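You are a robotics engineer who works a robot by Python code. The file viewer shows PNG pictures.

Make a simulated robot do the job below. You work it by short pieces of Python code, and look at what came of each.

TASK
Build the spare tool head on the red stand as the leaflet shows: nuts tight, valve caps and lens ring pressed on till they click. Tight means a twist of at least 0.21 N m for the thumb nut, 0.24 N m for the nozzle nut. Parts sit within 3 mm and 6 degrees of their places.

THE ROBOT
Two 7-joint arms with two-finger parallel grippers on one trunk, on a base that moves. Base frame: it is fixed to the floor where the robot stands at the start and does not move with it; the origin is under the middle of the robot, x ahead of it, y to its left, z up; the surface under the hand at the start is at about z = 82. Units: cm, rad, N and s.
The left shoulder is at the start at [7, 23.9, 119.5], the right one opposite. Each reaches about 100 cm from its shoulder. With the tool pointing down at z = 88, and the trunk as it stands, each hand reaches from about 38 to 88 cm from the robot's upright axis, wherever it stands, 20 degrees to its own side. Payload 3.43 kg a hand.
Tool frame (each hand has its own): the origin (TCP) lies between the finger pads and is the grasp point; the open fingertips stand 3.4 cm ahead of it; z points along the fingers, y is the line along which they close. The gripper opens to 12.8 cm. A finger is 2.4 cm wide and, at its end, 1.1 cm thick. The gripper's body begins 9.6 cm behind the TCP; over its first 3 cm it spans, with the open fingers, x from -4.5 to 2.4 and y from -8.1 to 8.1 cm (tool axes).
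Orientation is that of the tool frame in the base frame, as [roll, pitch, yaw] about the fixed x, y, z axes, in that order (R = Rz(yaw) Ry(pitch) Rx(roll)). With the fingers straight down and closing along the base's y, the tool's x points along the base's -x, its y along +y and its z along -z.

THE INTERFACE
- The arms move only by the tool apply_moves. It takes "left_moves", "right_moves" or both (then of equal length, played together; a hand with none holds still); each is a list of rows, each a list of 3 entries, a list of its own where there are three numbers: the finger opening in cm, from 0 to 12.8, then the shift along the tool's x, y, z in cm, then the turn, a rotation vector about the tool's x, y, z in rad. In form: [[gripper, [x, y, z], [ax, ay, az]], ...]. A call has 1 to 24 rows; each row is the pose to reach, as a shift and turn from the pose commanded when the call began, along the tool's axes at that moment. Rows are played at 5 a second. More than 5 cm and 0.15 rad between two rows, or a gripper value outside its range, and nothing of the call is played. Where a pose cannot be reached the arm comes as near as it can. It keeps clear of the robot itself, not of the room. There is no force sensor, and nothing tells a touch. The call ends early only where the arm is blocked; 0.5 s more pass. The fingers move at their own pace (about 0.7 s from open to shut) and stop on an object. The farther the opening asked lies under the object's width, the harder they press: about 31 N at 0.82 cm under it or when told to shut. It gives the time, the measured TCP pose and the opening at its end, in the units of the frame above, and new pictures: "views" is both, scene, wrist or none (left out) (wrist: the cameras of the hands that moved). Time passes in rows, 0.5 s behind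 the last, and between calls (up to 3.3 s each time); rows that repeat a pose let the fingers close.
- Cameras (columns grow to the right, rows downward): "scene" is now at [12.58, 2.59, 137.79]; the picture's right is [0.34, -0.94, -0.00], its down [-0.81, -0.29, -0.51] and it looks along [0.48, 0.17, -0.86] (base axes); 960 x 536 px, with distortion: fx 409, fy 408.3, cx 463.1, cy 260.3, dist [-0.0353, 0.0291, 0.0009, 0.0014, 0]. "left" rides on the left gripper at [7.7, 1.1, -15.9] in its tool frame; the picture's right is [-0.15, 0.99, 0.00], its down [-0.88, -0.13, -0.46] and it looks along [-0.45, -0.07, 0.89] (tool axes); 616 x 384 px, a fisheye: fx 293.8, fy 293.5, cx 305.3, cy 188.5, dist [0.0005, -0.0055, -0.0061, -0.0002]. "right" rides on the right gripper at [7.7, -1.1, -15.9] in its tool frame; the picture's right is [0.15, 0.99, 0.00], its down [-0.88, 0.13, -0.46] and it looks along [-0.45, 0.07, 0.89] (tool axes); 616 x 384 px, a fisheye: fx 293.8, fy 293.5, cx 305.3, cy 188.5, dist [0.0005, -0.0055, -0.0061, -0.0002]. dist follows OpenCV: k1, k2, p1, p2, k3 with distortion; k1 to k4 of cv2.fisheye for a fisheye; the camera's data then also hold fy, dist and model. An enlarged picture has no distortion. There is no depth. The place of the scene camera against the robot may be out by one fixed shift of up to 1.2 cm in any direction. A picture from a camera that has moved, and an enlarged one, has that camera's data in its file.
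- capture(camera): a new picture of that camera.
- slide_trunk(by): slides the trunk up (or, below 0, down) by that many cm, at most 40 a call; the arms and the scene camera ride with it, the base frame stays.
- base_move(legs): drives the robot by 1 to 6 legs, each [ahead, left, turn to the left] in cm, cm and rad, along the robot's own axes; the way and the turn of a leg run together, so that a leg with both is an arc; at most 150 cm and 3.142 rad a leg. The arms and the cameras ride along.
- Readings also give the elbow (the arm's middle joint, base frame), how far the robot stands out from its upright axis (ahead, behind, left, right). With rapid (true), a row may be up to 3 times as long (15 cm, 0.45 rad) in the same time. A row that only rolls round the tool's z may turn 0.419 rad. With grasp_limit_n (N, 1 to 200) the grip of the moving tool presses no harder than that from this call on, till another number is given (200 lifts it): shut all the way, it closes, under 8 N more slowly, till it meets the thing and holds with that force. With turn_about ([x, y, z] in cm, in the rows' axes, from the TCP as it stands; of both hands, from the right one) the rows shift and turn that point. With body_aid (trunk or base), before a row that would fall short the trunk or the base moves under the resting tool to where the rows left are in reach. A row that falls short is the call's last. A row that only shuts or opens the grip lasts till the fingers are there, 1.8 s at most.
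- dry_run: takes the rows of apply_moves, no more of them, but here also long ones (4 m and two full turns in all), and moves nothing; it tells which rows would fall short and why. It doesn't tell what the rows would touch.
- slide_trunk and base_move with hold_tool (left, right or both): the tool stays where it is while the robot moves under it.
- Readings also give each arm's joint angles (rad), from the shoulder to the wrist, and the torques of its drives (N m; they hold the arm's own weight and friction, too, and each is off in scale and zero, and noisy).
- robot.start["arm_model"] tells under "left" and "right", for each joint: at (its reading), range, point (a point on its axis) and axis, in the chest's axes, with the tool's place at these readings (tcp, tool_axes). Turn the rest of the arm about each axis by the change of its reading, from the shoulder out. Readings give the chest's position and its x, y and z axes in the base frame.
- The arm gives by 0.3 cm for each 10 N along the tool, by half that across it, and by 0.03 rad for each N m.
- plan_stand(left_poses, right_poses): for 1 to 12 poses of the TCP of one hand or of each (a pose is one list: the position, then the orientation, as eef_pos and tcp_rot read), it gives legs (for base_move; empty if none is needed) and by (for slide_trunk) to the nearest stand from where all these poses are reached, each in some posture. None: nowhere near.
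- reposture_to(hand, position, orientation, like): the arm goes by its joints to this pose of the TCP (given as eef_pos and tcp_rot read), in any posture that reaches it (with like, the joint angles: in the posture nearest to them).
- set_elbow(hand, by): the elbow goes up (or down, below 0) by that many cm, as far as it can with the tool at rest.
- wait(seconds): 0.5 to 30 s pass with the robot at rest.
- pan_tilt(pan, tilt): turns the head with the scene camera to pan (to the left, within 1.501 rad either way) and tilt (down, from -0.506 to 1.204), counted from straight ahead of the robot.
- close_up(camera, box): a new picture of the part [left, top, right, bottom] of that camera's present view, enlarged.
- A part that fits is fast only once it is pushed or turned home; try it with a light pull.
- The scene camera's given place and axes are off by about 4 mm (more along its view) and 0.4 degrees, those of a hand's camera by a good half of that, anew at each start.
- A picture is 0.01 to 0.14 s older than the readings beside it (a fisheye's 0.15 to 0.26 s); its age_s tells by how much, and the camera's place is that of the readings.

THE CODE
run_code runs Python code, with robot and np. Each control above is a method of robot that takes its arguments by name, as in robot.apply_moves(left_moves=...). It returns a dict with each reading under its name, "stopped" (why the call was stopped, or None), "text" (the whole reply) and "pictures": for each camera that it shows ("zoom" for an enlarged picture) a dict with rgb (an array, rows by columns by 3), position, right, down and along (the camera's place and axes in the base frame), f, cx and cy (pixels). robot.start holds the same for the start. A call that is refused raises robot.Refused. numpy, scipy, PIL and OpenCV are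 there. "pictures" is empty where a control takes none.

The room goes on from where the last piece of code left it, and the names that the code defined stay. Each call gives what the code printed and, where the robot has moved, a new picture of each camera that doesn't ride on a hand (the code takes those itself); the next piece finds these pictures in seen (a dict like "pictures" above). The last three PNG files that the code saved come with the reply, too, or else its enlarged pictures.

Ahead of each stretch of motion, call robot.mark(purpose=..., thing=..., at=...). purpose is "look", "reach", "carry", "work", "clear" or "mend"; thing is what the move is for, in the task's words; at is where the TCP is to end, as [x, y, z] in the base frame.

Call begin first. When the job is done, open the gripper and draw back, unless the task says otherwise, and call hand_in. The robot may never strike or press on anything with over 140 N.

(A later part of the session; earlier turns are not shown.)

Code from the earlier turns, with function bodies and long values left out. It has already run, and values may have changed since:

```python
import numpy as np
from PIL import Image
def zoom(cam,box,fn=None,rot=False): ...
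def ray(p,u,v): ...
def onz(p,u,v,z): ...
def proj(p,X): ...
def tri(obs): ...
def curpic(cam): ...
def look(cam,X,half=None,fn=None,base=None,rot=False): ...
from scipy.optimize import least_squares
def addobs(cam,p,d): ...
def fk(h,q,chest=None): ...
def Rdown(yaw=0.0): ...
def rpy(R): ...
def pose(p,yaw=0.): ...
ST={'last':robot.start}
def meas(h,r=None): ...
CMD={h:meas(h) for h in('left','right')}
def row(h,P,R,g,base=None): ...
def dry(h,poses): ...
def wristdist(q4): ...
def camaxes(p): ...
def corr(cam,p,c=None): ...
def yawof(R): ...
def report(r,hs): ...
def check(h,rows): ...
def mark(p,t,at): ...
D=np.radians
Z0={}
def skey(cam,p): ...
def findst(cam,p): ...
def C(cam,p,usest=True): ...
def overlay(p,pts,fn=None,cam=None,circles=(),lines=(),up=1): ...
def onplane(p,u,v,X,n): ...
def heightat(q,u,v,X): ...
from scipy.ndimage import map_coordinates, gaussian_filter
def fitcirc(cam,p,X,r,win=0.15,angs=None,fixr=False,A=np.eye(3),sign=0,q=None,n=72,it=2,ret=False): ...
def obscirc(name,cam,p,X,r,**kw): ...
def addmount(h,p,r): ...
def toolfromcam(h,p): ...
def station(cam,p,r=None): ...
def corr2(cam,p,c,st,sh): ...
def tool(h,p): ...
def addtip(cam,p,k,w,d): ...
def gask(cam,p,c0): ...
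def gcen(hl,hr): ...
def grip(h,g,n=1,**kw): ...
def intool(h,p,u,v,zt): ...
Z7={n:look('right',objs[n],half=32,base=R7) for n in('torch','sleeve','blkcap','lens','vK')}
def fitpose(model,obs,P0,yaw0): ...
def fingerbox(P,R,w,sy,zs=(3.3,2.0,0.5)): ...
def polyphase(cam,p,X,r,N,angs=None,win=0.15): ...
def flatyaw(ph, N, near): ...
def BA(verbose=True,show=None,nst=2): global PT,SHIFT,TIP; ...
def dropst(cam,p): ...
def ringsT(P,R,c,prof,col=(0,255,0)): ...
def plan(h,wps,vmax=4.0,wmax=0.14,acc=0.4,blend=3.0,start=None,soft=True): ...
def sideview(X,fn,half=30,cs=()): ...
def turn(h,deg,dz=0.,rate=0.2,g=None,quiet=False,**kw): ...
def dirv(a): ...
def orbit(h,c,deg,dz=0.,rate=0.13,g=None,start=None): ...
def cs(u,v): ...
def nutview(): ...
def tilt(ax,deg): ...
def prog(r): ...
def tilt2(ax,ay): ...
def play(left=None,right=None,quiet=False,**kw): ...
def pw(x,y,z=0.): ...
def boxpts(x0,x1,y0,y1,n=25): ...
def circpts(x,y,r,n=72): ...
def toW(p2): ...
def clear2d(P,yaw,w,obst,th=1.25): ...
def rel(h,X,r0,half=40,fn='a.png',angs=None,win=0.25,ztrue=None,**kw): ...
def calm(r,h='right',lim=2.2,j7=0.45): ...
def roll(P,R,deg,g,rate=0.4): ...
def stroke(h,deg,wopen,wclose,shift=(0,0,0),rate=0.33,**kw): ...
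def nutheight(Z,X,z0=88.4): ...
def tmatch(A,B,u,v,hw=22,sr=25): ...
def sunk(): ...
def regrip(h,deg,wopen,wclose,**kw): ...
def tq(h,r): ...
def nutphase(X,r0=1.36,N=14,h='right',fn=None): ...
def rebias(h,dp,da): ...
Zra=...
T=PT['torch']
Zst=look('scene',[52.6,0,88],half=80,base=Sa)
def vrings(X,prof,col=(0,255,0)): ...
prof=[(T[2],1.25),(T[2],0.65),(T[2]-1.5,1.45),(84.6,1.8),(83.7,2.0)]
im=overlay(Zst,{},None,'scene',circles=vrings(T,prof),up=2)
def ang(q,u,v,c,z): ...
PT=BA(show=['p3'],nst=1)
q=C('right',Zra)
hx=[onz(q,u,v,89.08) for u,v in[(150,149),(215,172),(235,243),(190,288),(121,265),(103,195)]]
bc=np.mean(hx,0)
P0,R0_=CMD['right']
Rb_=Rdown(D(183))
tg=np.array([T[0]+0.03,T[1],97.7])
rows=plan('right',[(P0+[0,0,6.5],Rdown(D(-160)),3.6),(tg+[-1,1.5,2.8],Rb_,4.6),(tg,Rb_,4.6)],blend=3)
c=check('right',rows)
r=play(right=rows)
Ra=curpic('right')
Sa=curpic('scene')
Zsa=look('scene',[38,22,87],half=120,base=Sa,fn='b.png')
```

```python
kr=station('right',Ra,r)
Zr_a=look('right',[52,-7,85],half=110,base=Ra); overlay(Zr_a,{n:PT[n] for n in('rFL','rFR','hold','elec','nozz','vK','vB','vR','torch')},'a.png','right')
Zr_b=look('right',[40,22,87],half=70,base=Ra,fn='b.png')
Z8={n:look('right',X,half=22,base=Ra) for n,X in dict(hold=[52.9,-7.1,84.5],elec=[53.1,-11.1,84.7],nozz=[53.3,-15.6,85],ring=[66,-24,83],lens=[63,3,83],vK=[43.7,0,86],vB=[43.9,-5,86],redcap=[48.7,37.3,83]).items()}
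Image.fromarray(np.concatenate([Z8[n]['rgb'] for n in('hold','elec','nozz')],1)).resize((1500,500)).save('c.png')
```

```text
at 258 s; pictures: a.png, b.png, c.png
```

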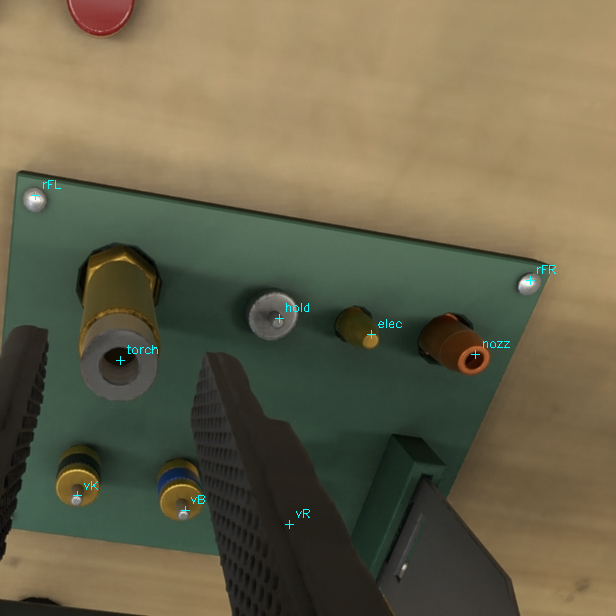

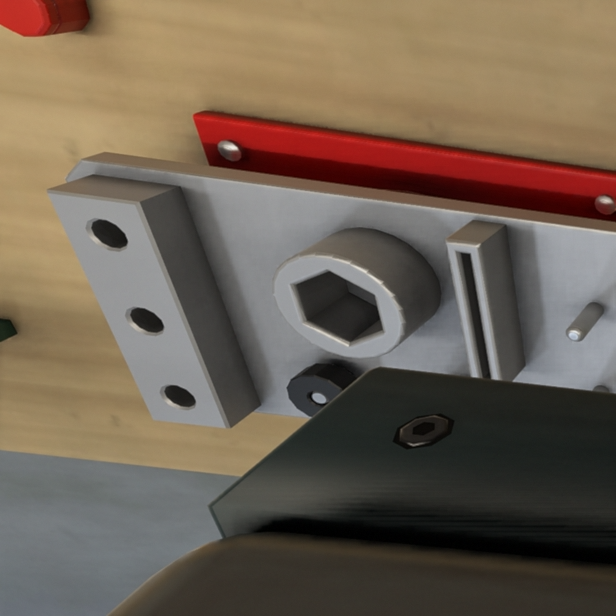

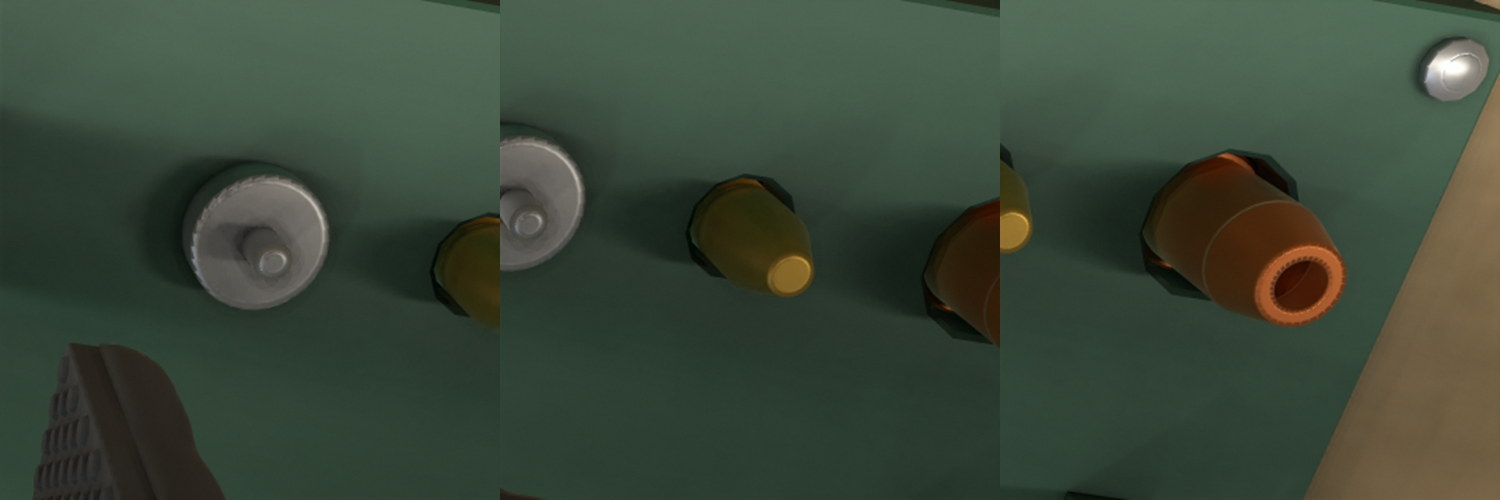

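```python
addobs('right',Zr_a,dict(rFL=(35,199),rFR=(529,283),torch=(119,365),vK=(76,501),vB=(183,515)))
addobs('right',Z8['hold'],dict(hold=(334,324))); addobs('right',Z8['elec'],dict(elec=(357,339))); addobs('right',Z8['nozz'],dict(nozz=(370,351)))
addobs('right',Zr_b,dict(sFL=(229,151),p3vF=(107,234),p3vM=(145,320),p3vN=(179,396),studL=(319,398),p3pF=(574,335),p3boss=(339,307)))
addobs('scene',Zsa,dict(p3vF=(278,65),p3vM=(224,151),p3vN=(165,247),studL=(328,284),studR=(486,331),p3pF=(715,222),p3pN=(672,340),sNL=(190,365),sNR=(618,501),rNL=(950,399),p3boss=(472.7,150.3)))
addobs('right',Zra,dict(p3boss=(169,218.7)))
PT=BA(show=['p3','torch','hold','elec','nozz','v','stud','r'],nst=2)
Pt,Rt=tool('right',Ra); print(PT['torch']-Pt)
```

```text
cal left [0.135 0.176 0.225] [ 1.6 -1.2 -0.7] right [-0.072  0.06   0.282] [-3.5 -2.4  0.4] tip [1.156 0.084 3.244] rms 0.024
   right [52.665 -0.192 97.587] vs cam [ 0.132 -0.    -0.089] [ 0.461 -0.727  1.154] vs tcp [-0.055 -0.032 -0.113]
   scene [ 13.595   3.246 139.849] vs cam [-0.005  0.016 -0.021] [-0.238 -0.069 -0.034]
elec [ 53.138 -11.127  85.966] [0.02, 0.04, 0.01, 0.02]
hold [52.984 -7.107 85.506] [0.02, 0.01, 0.01, 0.01]
nozz [ 53.323 -15.608  86.451] [0.02, 0.03, 0.0, 0.01]
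p3boss [40.454 22.456 89.026] [0.02, 0.03, 0.03]
p3pF [40.716 13.079 88.766] [0.04, 0.02, 0.02, 0.03]
p3vF [41.747 31.509 88.406] [0.04, 0.02, 0.03, 0.01]
p3vM [37.585 31.354 88.407] [0.02, 0.02, 0.02]
p3vN [33.364 31.162 88.399] [0.05, 0.01, 0.01, 0.03, 0.03]
rFL [55.701  4.09  83.818] [0.02, 0.01, 0.02, 0.01, 0.02]
rFR [ 56.499 -18.104  83.813] [0.02, 0.03, 0.0, 0.04]
rNL [39.473  3.493 83.836] [0.01, 0.03, 0.03, 0.02, 0.02]
rNR [ 40.294 -18.707  83.829] [0.02, 0.01, 0.01, 0.01]
studL [34.205 25.204 88.001] [0.04, 0.03, 0.06, 0.04, 0.01]
studR [34.434 19.209 87.985] [0.01, 0.03, 0.04, 0.02, 0.02]
torch [52.749 -0.114 93.612] [0.02, 0.01, 0.01]
vB [43.908 -4.958 87.663] [0.02, 0.04, 0.02, 0.01, 0.01]
vK [43.719  0.044 87.653] [0.01, 0.01, 0.03, 0.02, 0.04]
vR [44.11  -9.97  87.665] [0.02, 0.02, 0.0, 0.02]
[ 0.084  0.078 -3.975]
at 258 s; pictures: none, as the robot has not moved
```

```python
P0,R0_=CMD['right']; tg=P0+[0.05,0.07,0]; tg[2]=91.65
r=play(right=plan('right',[(tg+[0,0,4.5],R0_,4.6),(tg,R0_,4.3)],vmax=2.2,blend=1))
if abs(meas('right')[0][2]-tg[2])<0.3:
    r=grip('right',1.6)
    d=rel('right',PT['torch'],0.65,half=50)
```

```text
right t 259.2 pos [52.84  0.05 91.6 ] yaw -177.0 err [-0.011  0.096 -0.05 ] aerr(mrad) [-5.585 -0.292 -0.36 ] w 4.27 
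   q [1.435, 0.305, -1.531, 1.857, -1.698, 1.611, 1.494] tau [20.98, -0.74, 3.87, 0.57, -0.17, 0.12, -0.11] elbow [48.81, -33.55, 114.58] chest [0.28, 0.36, 120.08]
right t 260.3 pos [52.86  0.04 91.63] yaw -177.0 err [ 0.009  0.086 -0.02 ] aerr(mrad) [-0.748  2.965 -0.359] w 2.72 
   q [1.435, 0.307, -1.527, 1.857, -1.696, 1.607, 1.491] tau [20.4, -2.23, 3.64, 0.24, -0.1, -0.14, -0.24] elbow [48.32, -33.91, 114.8] chest [0.27, 0.33, 120.08]
rel [-0.138 -0.003  1.953] in tool [-0.14  -0.005 -1.953] r 0.653 e 0.005 camTCP [52.842  0.009 91.689] tcp [52.86  0.04 91.63]
at 260 s; pictures: scene, a.png
```

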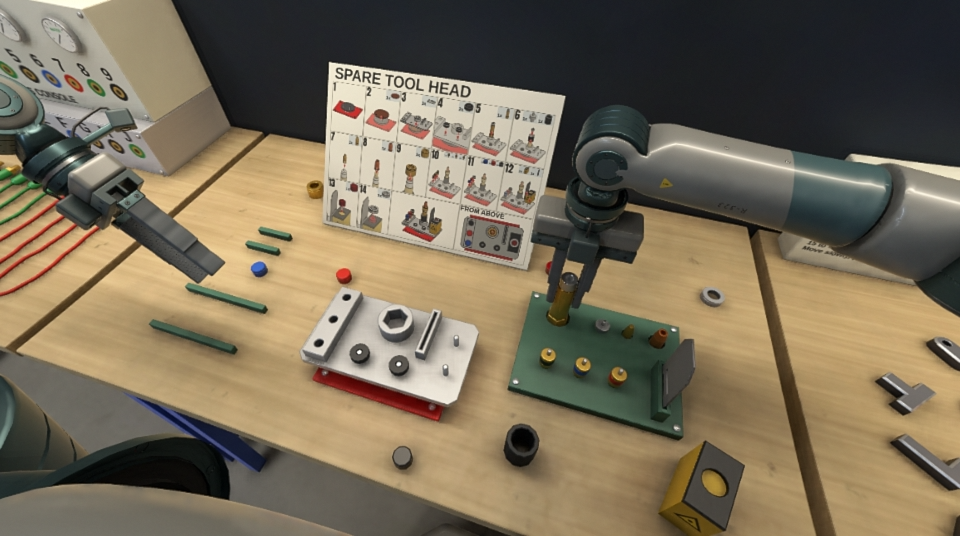

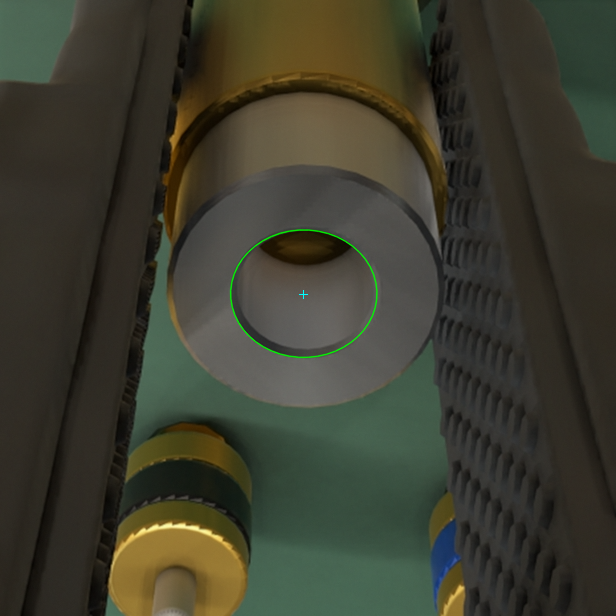

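```python
P0,R0_=CMD['right']; Rs=Rdown(D(182.1)); B=PT['p3boss']
tg=np.array([B[0]+0.14,B[1]+0.0,99.5])
rows=plan('right',[(P0+[0,0,10],R0_,1.6),(tg+[0.5,-1,2.2],Rs,1.6),(tg,Rs,1.6)],blend=5,acc=0.25,vmax=3.6)
c=check('right',rows); print(len(rows),c)
mark('carry','torch body',[tg[0],tg[1],96])
r=play(right=rows)
Ra=curpic('right'); kr=station('right',Ra,r); La=curpic('left'); kl=station('left',La,r); Sa=curpic('scene')
Zra=look('right',B+[0,0,0.5],half=62,base=Ra); overlay(Zra,{n:PT[n] for n in PT if n[:2] in('p3','st')},'a.png','right')
Zla=look('left',B+[0,0,1],half=45,base=La); overlay(Zla,{n:PT[n] for n in PT if n[:2] in('p3','st')},'b.png','left')
Zsa=look('scene',B+[-2,0,0],half=80,base=Sa); overlay(Zsa,{n:PT[n] for n in PT if n[:2] in('p3','st')},'c.png','scene');
```

```text
15 every row is in reach
right t 264.5 pos [40.55 22.61 99.6 ] yaw -178.0 err [-0.044  0.154  0.1  ] aerr(mrad) [-4.554 -1.164 -1.654] w 2.72 
   q [1.571, -0.241, -1.484, 1.658, -1.567, 1.66, 1.864] tau [19.87, -0.85, 4.47, -0.4, 0.04, 0.26, -0.19] elbow [47.64, -10.42, 120.26] chest [0.45, 0.34, 120.06]
at 264 s; pictures: scene, a.png, b.png, c.png
```

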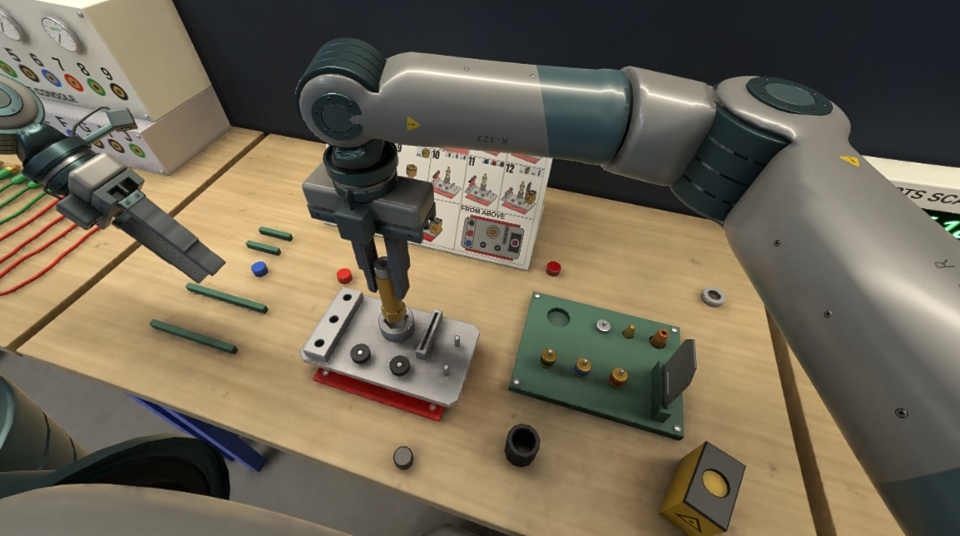

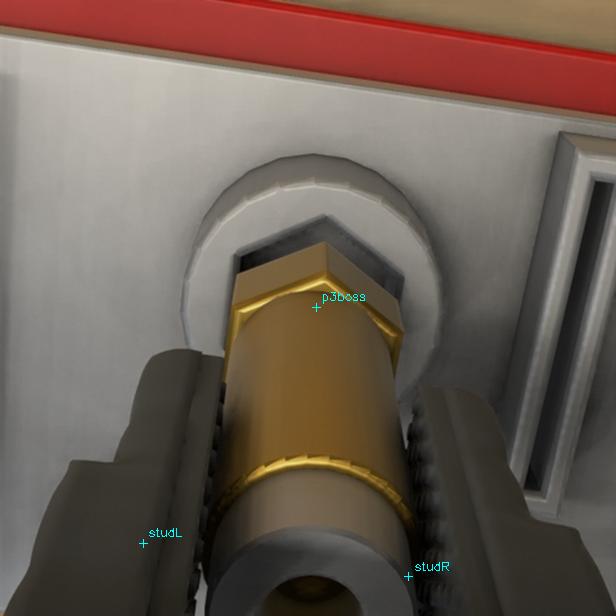

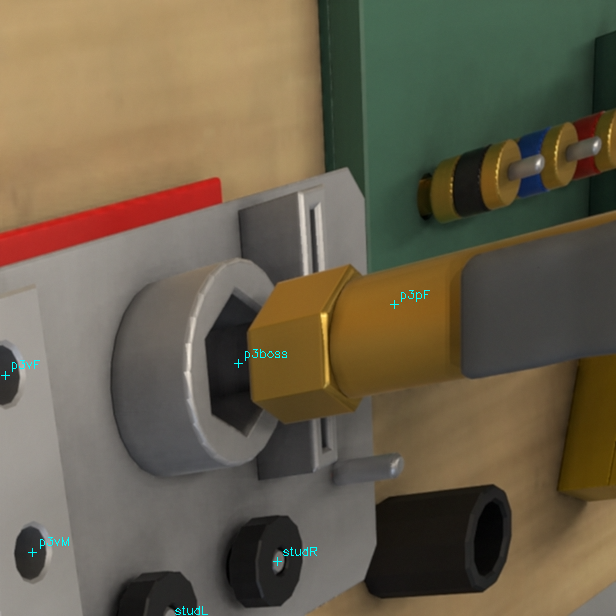

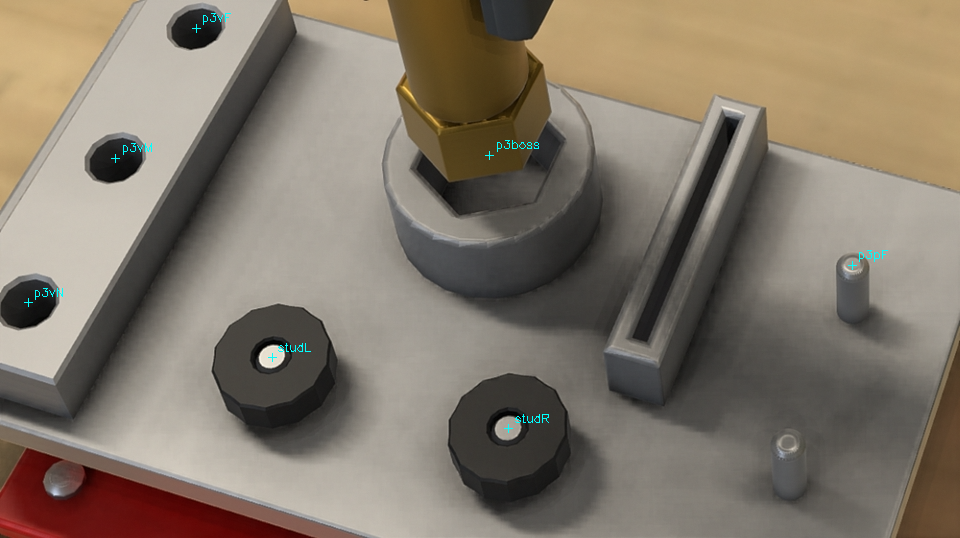

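```python
V=[(C('right',Zra),{0:(327,215),60:(235,256),300:(406,277)},{0:(326,242),60:(237,276),300:(401,298)}),
   (C('scene',Zsa),{180:(458,216),120:(413,170),240:(535,203),300:(565,141)},{180:(449,181),120:(408,138),240:(521,169),300:(550,110)}),
   (C('left',Zla),{0:(234,289),60:(205,334),120:(210,403),180:(246,437)},{60:(248,324),120:(250,395),180:(285,423),0:(277,282)})]
def f(x):
    e=[]
    for i,(q,s,t) in enumerate(V):
        for a,uv in s.items(): e+=list(proj(q,B+x[0]*dirv(a+x[1]))[0]+x[7+2*i:9+2*i]-uv)
        for a,uv in t.items(): e+=list(proj(q,B+x[4:7]+x[2]*dirv(a+x[3]))[0]+x[7+2*i:9+2*i]-uv)
    return e
s=least_squares(f,[1.9,2.4,1.7,2.4,0,0,1]+[0]*6); print(s.x,np.abs(s.fun).max())
Pt,Rt=tool('right',Ra); print(Pt,Rt.T@(B+s.x[4:7]-Pt))
```

```text
[ 1.876  2.225  1.729  1.244 -0.004  0.079  1.277 -1.537  6.237 -0.344 -0.61   1.854 -3.003] 7.509313580611604
[40.414 22.617 99.551] [0.028 0.036 9.249]
at 264 s; pictures: none, as the robot has not moved
```

```python
def zerr(h='right'): return meas(h)[0][2]-CMD[h][0][2]
P0,R0_=CMD['right']; P1=P0+[0.0,-0.08,0]; Rs=Rdown(D(182.9))
r=play(right=plan('right',[(P1+[0,0,-0.8],Rs,1.6),(P1+[0,0,-1.9],Rs,1.6)],vmax=0.5,blend=0.2))
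if zerr()<0.25 and calm(r):
    r=play(right=plan('right',[(P1+[0,0,-3.85],Rs,1.6)],vmax=0.7))
Z=sideview(B+[0,0,1],'a.png',half=45)
```

```text
right t 266.2 pos [40.65 22.32 97.56] yaw -177.1 err [ 0.056 -0.056 -0.04 ] aerr(mrad) [4.384 4.228 0.376] w 2.72 
   q [1.541, -0.23, -1.508, 1.663, -1.593, 1.634, 1.841] tau [20.13, -1.24, 3.97, -0.12, -0.07, 0.5, -0.18] elbow [48.06, -11.08, 118.99] chest [0.43, 0.35, 120.06]
right t 267.5 pos [40.59 22.45 95.84] yaw -177.0 err [-0.004  0.074  0.19 ] aerr(mrad) [1.437 3.078 1.383] w 2.72 
   q [1.518, -0.232, -1.538, 1.663, -1.62, 1.618, 1.841] tau [19.47, -1.53, 2.95, -0.53, -0.32, 0.53, -0.08] elbow [48.16, -10.95, 118.0] chest [0.4, 0.34, 120.07]
at 268 s; pictures: scene, a.png
```

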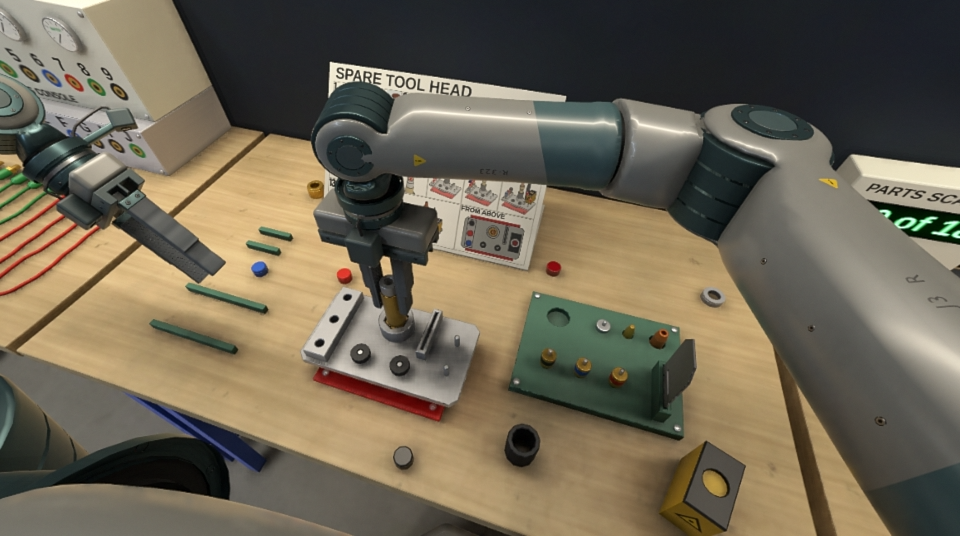

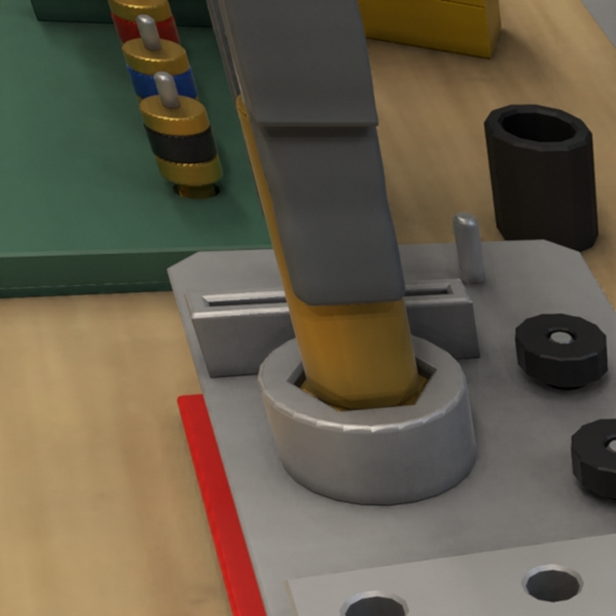

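```python
Sa=curpic('scene'); Zs=look('scene',[32,0.5,85],half=80,base=Sa)
Image.fromarray(Zs['rgb']).point(lambda x:min(255,int(255*(x/255)**0.6))).save('a.png')
Image.fromarray(np.concatenate([Z7['sleeve']['rgb'],Z0['sleeve','left']['rgb']],1)).point(lambda x:min(255,int(255*(x/255)**0.6))).save('b.png')
La=curpic('left'); Zl=look('left',[32,0.5,85],half=20,base=La); Image.fromarray(Zl['rgb']).point(lambda x:min(255,int(255*(x/255)**0.6))).save('c.png')
```

```text
at 268 s; pictures: a.png, b.png, c.png
```

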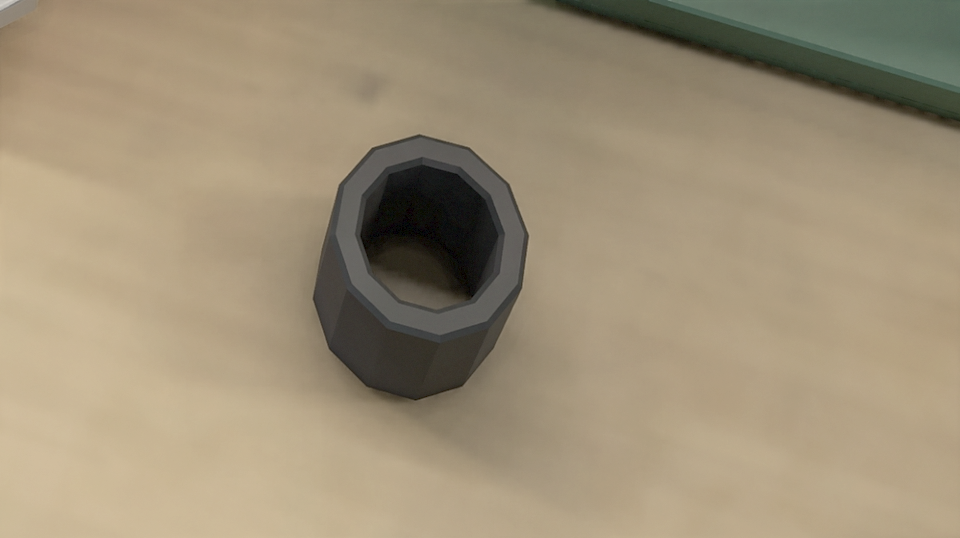

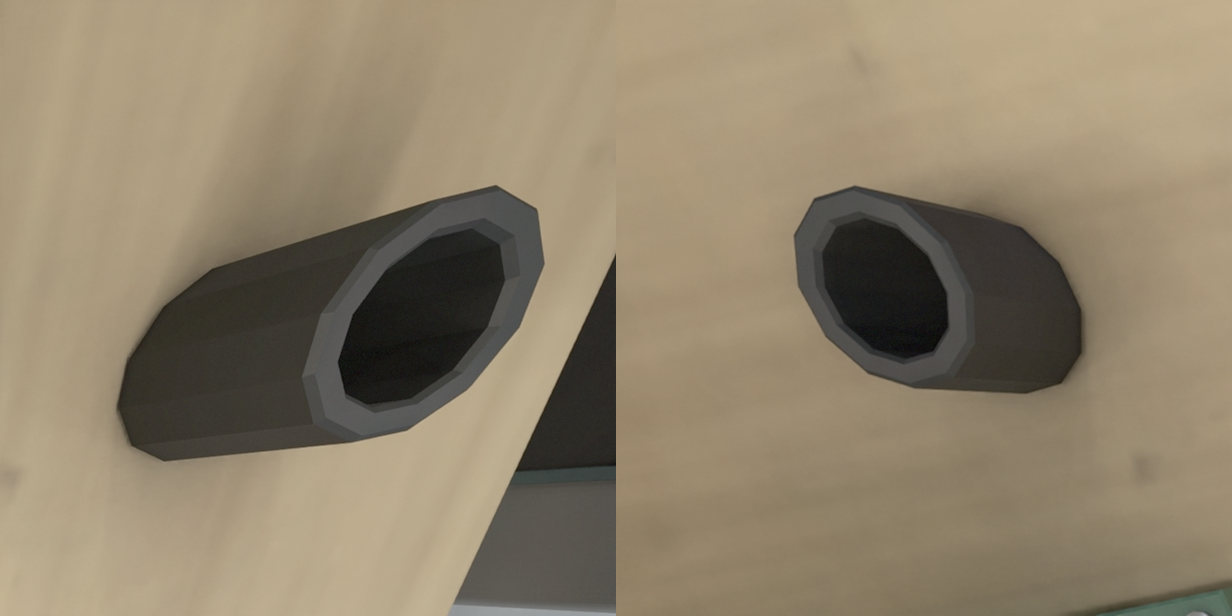

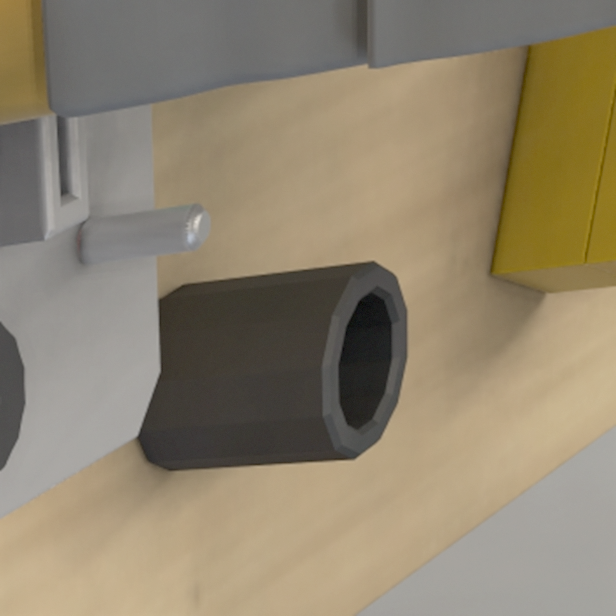

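```python
X,e=tri([(C('scene',Zs),430,234),(C('right',Z7['sleeve']),424,313),(C('left',Z0['sleeve','left']),268,287),(C('left',Zl),366,361)]); print(X,e)
SLV=X; q=C('scene',Zs); vs=[]
for u,v in[(420,135),(470,148),(510,183),(529,236),(373,148),(339,187)]:
    w=onz(q,u,v,X[2]-0.08)-X; vs.append(np.degrees(np.arctan2(w[1],w[0]))); print(vs[-1]%30,np.hypot(w[0],w[1]))
for u,v in[(422,164),(462,175),(499,232)]:
    w=onz(q,u,v,X[2]-0.12)-X; print('inner',np.hypot(w[0],w[1]))
ph=np.degrees(np.angle(np.mean(np.exp(1j*np.radians(vs)*12))))/12; yw=flatyaw(ph,12,183); print(ph,yw)
P0,R0_=CMD['right']; Rv=Rdown(D(yw)); tg=np.array([X[0],X[1],X[2]+4.2])
wp=[(P0+[0,0,7],R0_,4.6),(np.array([35,10,102]),Rv,5.4),(tg+[0,0,4],Rv,5.6),(tg,Rv,5.6)]
print(check('right',plan('right',wp,blend=3)))
```

```text
[30.869  0.563 86.499] [0.05, 0.088, 0.049, 0.086]
20.101854564163435 2.1199229040758683
20.42259420797999 2.1145514775212777
21.356342195735152 2.1205166901486323
20.550527300493812 2.0713746595732183
19.41986107559621 2.1247910970813524
20.507278688636802 2.1161787187141634
inner 1.522909263926989
inner 1.5235857401047062
inner 1.46215639465878
-9.606865773509481 185.39313422649053
every row is in reach
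at 268 s; pictures: scene
```

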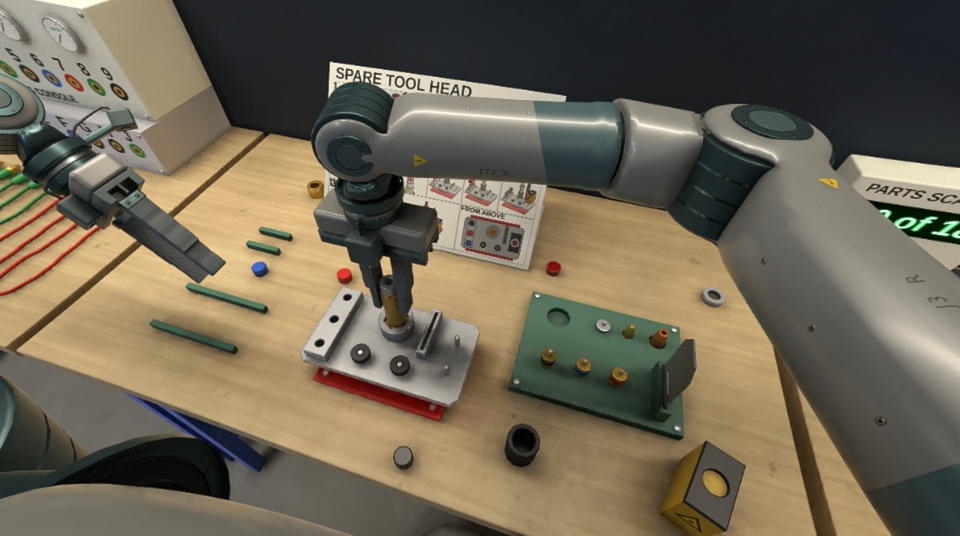

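```python
mark('clear','torch body',P0+[-3,0,7])
r=grip('right',4.6,quiet=True)
wp=[(P0+[-0.3,0,4],R0_,4.6),(P0+[-4.5,-0.3,7],R0_,4.8),(np.array([32.5,4,98]),Rv,5.5),(tg,Rv,5.6)]
rows=plan('right',wp,blend=2.2); print(len(rows))
mark('reach','sleeve',[X[0],X[1],87])
r=play(right=rows)
d=rel('right',SLV,1.62,half=55,win=0.2)
```

```text
13
right t 271.3 pos [30.91  0.62 90.58] yaw -174.8 err [ 0.041  0.057 -0.119] aerr(mrad) [ 0.498  1.05  -3.128] w 5.61 
   q [1.407, 0.166, -1.635, 2.416, -1.749, 1.63, 2.155] tau [17.88, -1.65, 2.0, 0.71, 0.09, 0.19, -0.16] elbow [49.07, -27.6, 112.93] chest [0.31, 0.24, 120.14]
rel [ 0.13  -0.07  -4.139] in tool [0.132 0.084 4.139] r 1.545 e 0.009 camTCP [30.703  0.731 90.697] tcp [30.91  0.62 90.58]
at 271 s; pictures: scene, a.png
```

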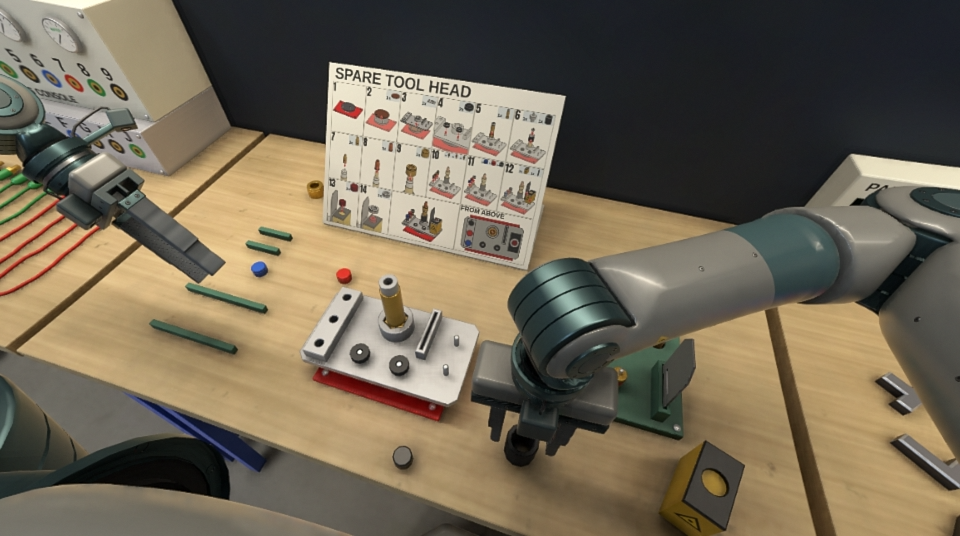

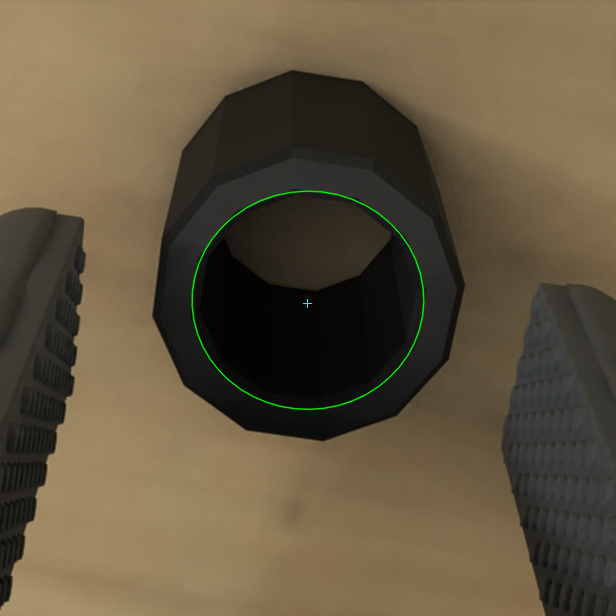

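```python
Sa=curpic('scene'); La=curpic('left'); kl=station('left',La,r); Ra=curpic('right'); kr=station('right',Ra,r)
TT=np.array([B[0],B[1],97.8])
Zst=look('scene',TT+[0,0,-3],half=110,base=Sa); Zlt=look('left',TT,half=25,base=La); Zlw=look('left',[38,24,88],half=50,base=La)
stat=lambda:{n:PT[n] for n in PT if n[:2] in('p3','st','sN','sF')}
overlay(Zst,stat(),'a.png','scene',circles=[(TT,1.22),(TT,0.65)]); overlay(Zlt,{},'b.png','left',circles=[(TT,1.22),(TT,0.65)]); overlay(Zlw,stat(),'c.png','left')
P0,R0_=CMD['right']; tg=P0+[0.11,-0.07,0]; tg[2]=87.05
r=play(right=plan('right',[(tg+[0,0,2.5],R0_,5.6),(tg,R0_,5.6)],vmax=1.8,blend=1))
if abs(zerr())<0.3:
    r=grip('right',3.0,grasp_limit_n=20)
    d=rel('right',SLV,1.55,half=55,win=0.2,fn=None)
```

```text
right t 273.0 pos [31.    0.65 87.13] yaw -174.8 err [0.021 0.157 0.08 ] aerr(mrad) [ 0.498  1.05  -3.128] w 5.61 
   q [1.344, 0.182, -1.702, 2.388, -1.85, 1.616, 2.122] tau [16.75, -2.11, 1.43, 1.17, -0.15, 0.19, -0.19] elbow [48.51, -28.58, 110.25] chest [0.31, 0.24, 120.14]
right t 274.0 pos [30.95  0.7  87.13] yaw -174.8 err [-0.029  0.207  0.08 ] aerr(mrad) [ 0.683 -0.941 -3.128] w 4.01 
   q [1.344, 0.178, -1.702, 2.389, -1.852, 1.618, 2.126] tau [18.44, -2.02, 2.03, 1.65, -0.2, 0.19, -0.07] elbow [48.49, -28.36, 110.06] chest [0.31, 0.24, 120.14]
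rel [-0.105 -0.027 -0.648] in tool [-0.107  0.017  0.648] r 1.553 e 0.009 camTCP [30.912  0.73  87.164] tcp [30.95  0.7  87.13]
at 274 s; pictures: scene, a.png, b.png, c.png
```

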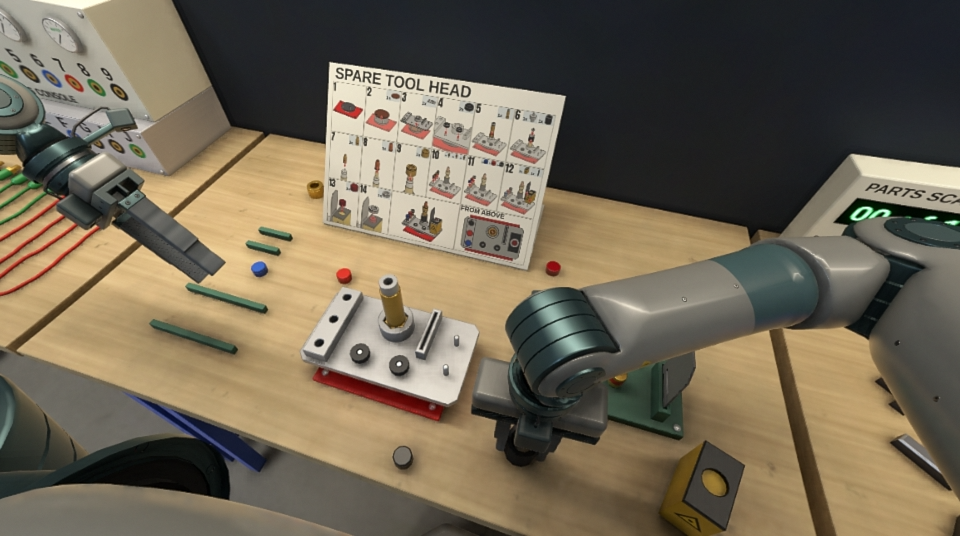

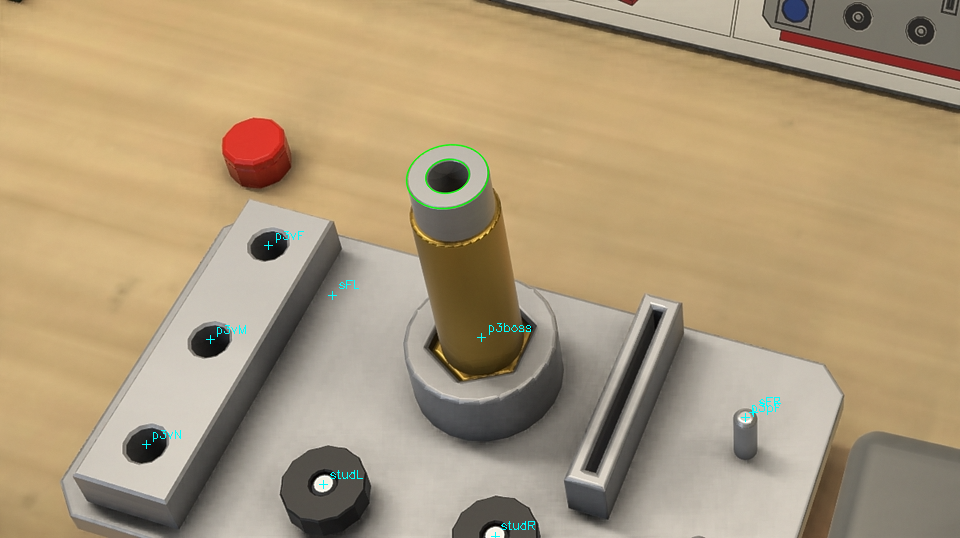

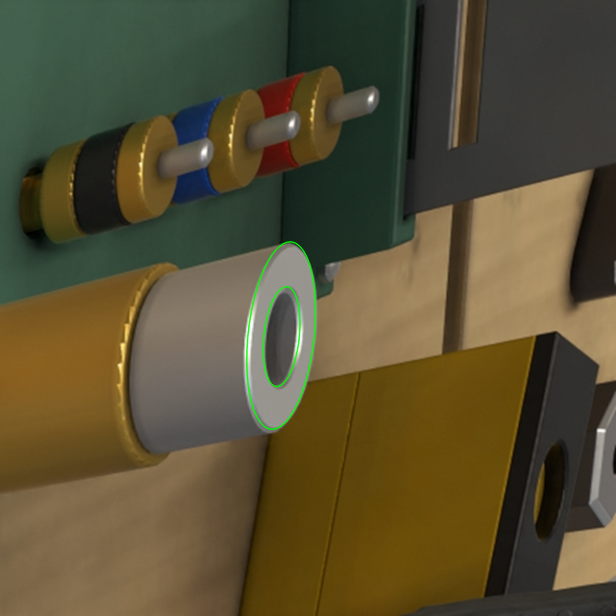

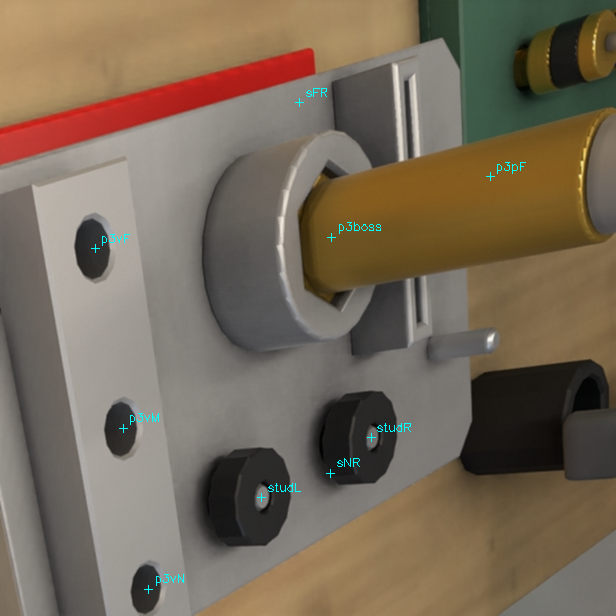

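```python
P0,R0_=CMD['right']; tg=np.array([TT[0]+0.107,TT[1]-0.05,103.6])
rows=plan('right',[(P0+[0.5,0.5,6],R0_,3.0),([37,14,104.5],R0_,3.0),(tg+[0,0,1.8],R0_,3.0),(tg,R0_,3.0)],blend=4)
c=check('right',rows); print(len(rows),c)
mark('carry','sleeve',[tg[0],tg[1],94.2])
r=play(right=rows)
def three(X,hr=50,hl=28,hs=80,cs=(),pts={},h='right'):
    o='left' if h=='right' else 'right'
    out={}
    for cam,half,fn in((h,hr,'a.png'),(o,hl,'b.png'),('scene',hs,'c.png')):
        p=curpic(cam)
        if cam!='scene': station(cam,p,ST['last'])
        u,v=proj(p,X)[0]; H,W=p['rgb'].shape[:2]
        if not(0<u<W and 0<v<H): continue
        Z=look(cam,X,half=half,base=p); out[cam]=Z
        Zb=dict(Z); Zb['rgb']=(255*(Z['rgb']/255.)**0.75).astype(np.uint8)
        overlay(Zb,pts,fn,cam,circles=cs)
    return out
Z=three(TT+[0,0,1],hr=55,hl=35,cs=[(TT,1.22)])
```

```text
13 every row is in reach
right t 276.8 pos [ 40.61  22.47 103.41] yaw -174.7 err [ 0.049  0.064 -0.19 ] aerr(mrad) [-0.497 -1.051 -1.128] w 4.01 
   q [1.684, -0.236, -1.47, 1.646, -1.459, 1.635, 1.796] tau [18.67, 0.22, 3.47, -0.79, -0.17, 0.08, -0.11] elbow [47.54, -10.69, 124.49] chest [0.27, 0.49, 119.63]
at 277 s; pictures: scene, a.png, b.png, c.png
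```

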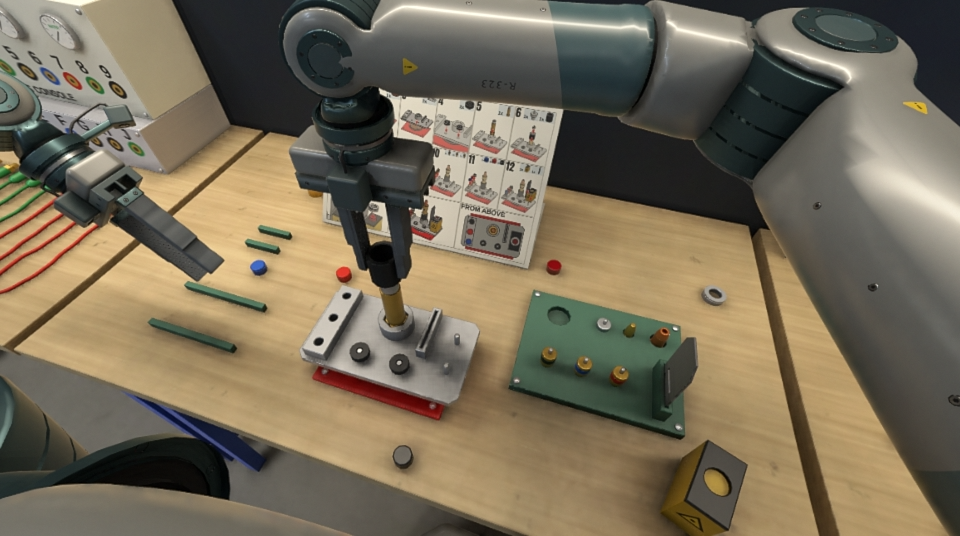

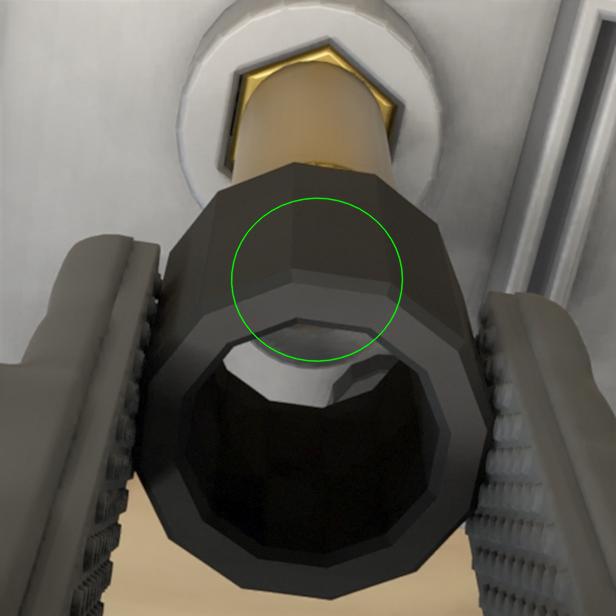

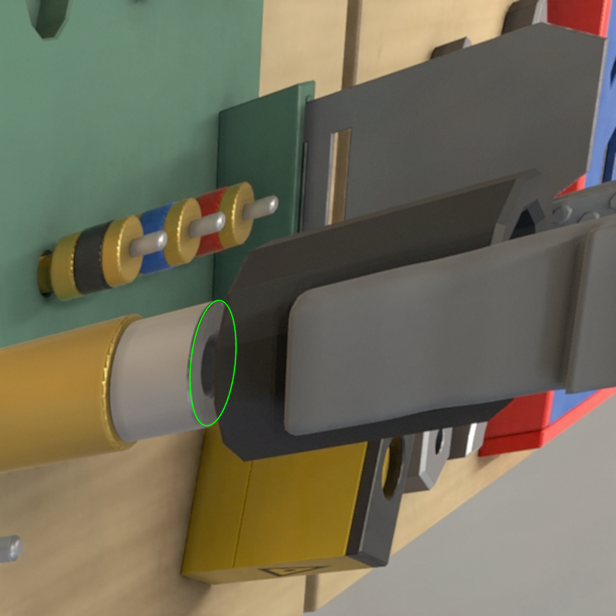

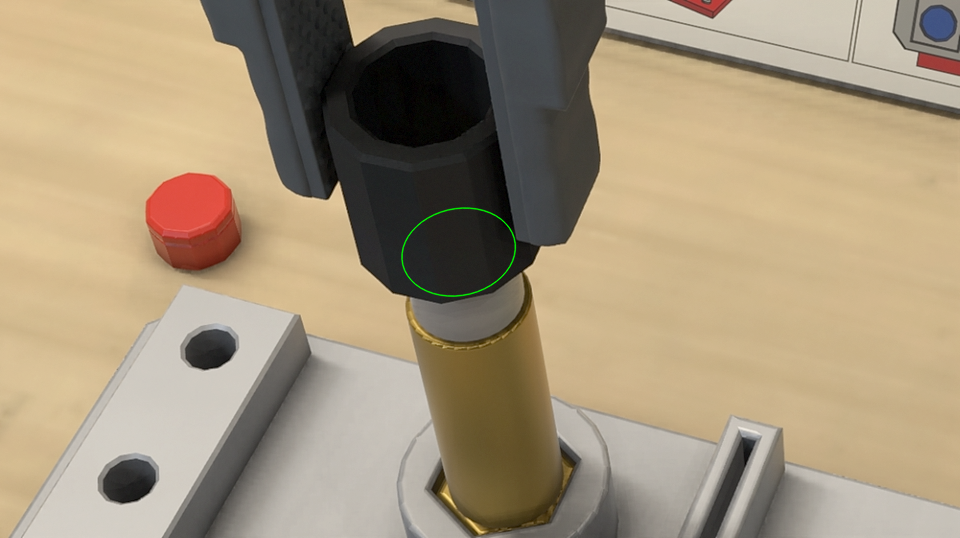

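```python
def lat(cam,Z,X,r,zs,win=0.3,sides=(1,-1),dbg=None):
    """sideways offset of an upright round thing from axis X at heights zs, in this view"""
    q=C(cam,Z); im=gaussian_filter(np.sqrt(Z['rgb'].astype(float)),(0.8,0.8,0)); o=np.array(q['position'])
    v=np.array([X[0]-o[0],X[1]-o[1],0]); dist=np.linalg.norm(v); v/=dist; n=np.array([-v[1],v[0],0])
    s=np.linspace(-win,win,81); out=[]; rs=[]
    rr=np.broadcast_to(r,(len(zs),))
    for z,r_ in zip(zs,rr):
        e=[]
        for sg in sides:
            al=np.arcsin(r_/dist); nn=sg*n*np.cos(al)-v*np.sin(al)
            G=0
            for dz in(-0.06,0,0.06):
                uv=proj(q,np.array([X[0],X[1],z+dz])+(r_+s)[:,None]*nn)
                val=np.stack([map_coordinates(im[...,c],[uv[:,1],uv[:,0]],order=1,mode='nearest') for c in range(3)],1)
                G=G+np.gradient(val,axis=0)
            g=gaussian_filter(np.linalg.norm(G,axis=1),1.0); j=g.argmax(); e.append(s[j]/np.cos(al))
            if dbg is not None: dbg.append(np.array([X[0],X[1],z])+(r_+s[j])*nn)
        out.append((e[0]-e[1])/2 if len(e)==2 else e[0]*sides[0]); rs.append(r_+np.mean(e))
    out=np.array(out); print('  ',cam,'n',n[:2],'off',out,'r',np.array(rs))
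    return n[:2],float(np.median(out))
def solve2(pairs):
    A=np.array([p[0] for p in pairs]); b=np.array([p[1] for p in pairs]); x=np.linalg.lstsq(A,b,rcond=None)[0]; print('offset',x,'res',A@x-b); return x
zs=[98.5,98.9,99.3]; zt=[94.5,95.3,96.0]
pairs=[]
for cam,zs_,zt_ in(('left',[98.6,99.0,99.4,100],zt),('scene',[98.5,98.7,98.9],zt),('right',[98.5,98.8,99.1],[92,93,94])):
    n,a=lat(cam,Z[cam],TT,2.08,zs_); n,b=lat(cam,Z[cam],TT,1.4,zt_); pairs.append((n,a-b))
d=solve2(pairs)
```

```text
left n [ 0.999 -0.045] off [-0.053 -0.053 -0.06  -0.06 ] r [2.027 2.035 2.035 2.035]
   left n [ 0.999 -0.045] off [ 0.015  0.004 -0.004] r [1.377 1.389 1.396]
   scene n [-0.578  0.816] off [-0.09  -0.094 -0.098] r [2.155 2.159 2.163]
   scene n [-0.578  0.816] off [-0.008 -0.008  0.   ] r [1.392 1.392 1.392]
   right n [ 0.255 -0.967] off [-0.113 -0.109 -0.105] r [2.014 2.018 2.021]
   right n [ 0.255 -0.967] off [-0.053 -0.05  -0.115] r [1.392 1.373 1.408]
offset [-0.03  -0.023] res [0.031 0.085 0.07 ]
at 277 s; pictures: none, as the robot has not moved
```

```python
P0,R0_=CMD['right']; P1=P0+[0.05,-0.03,0]
r=play(right=plan('right',[(P1+[0,0,-0.6],R0_,3.0),(P1+[0,0,-2.9],R0_,3.0)],vmax=0.7,blend=0.2))
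if zerr()<0.22 and calm(r):
    P2=P1.copy(); P2[2]=94.15
    r=play(right=plan('right',[(P2,R0_,3.0)],vmax=1.25))
Z=sideview(B+[0,0,2],'a.png',half=50)
```

```text
right t 278.5 pos [ 40.52  22.36 100.72] yaw -174.8 err [-0.091 -0.016  0.02 ] aerr(mrad) [-0.498 -1.05  -3.128] w 4.01 
   q [1.648, -0.234, -1.51, 1.658, -1.497, 1.604, 1.801] tau [18.84, -0.45, 4.05, -0.53, -0.23, 0.11, -0.18] elbow [47.52, -10.51, 122.69] chest [0.27, 0.48, 119.63]
right t 280.4 pos [40.5  22.49 94.25] yaw -174.8 err [-0.111  0.114  0.1  ] aerr(mrad) [-0.683  0.941 -3.128] w 4.01 
   q [1.56, -0.234, -1.607, 1.66, -1.587, 1.536, 1.801] tau [18.89, -0.93, 3.32, 0.04, -0.54, 0.02, -0.11] elbow [47.81, -10.64, 119.31] chest [0.25, 0.47, 119.63]
at 280 s; pictures: scene, a.png
```

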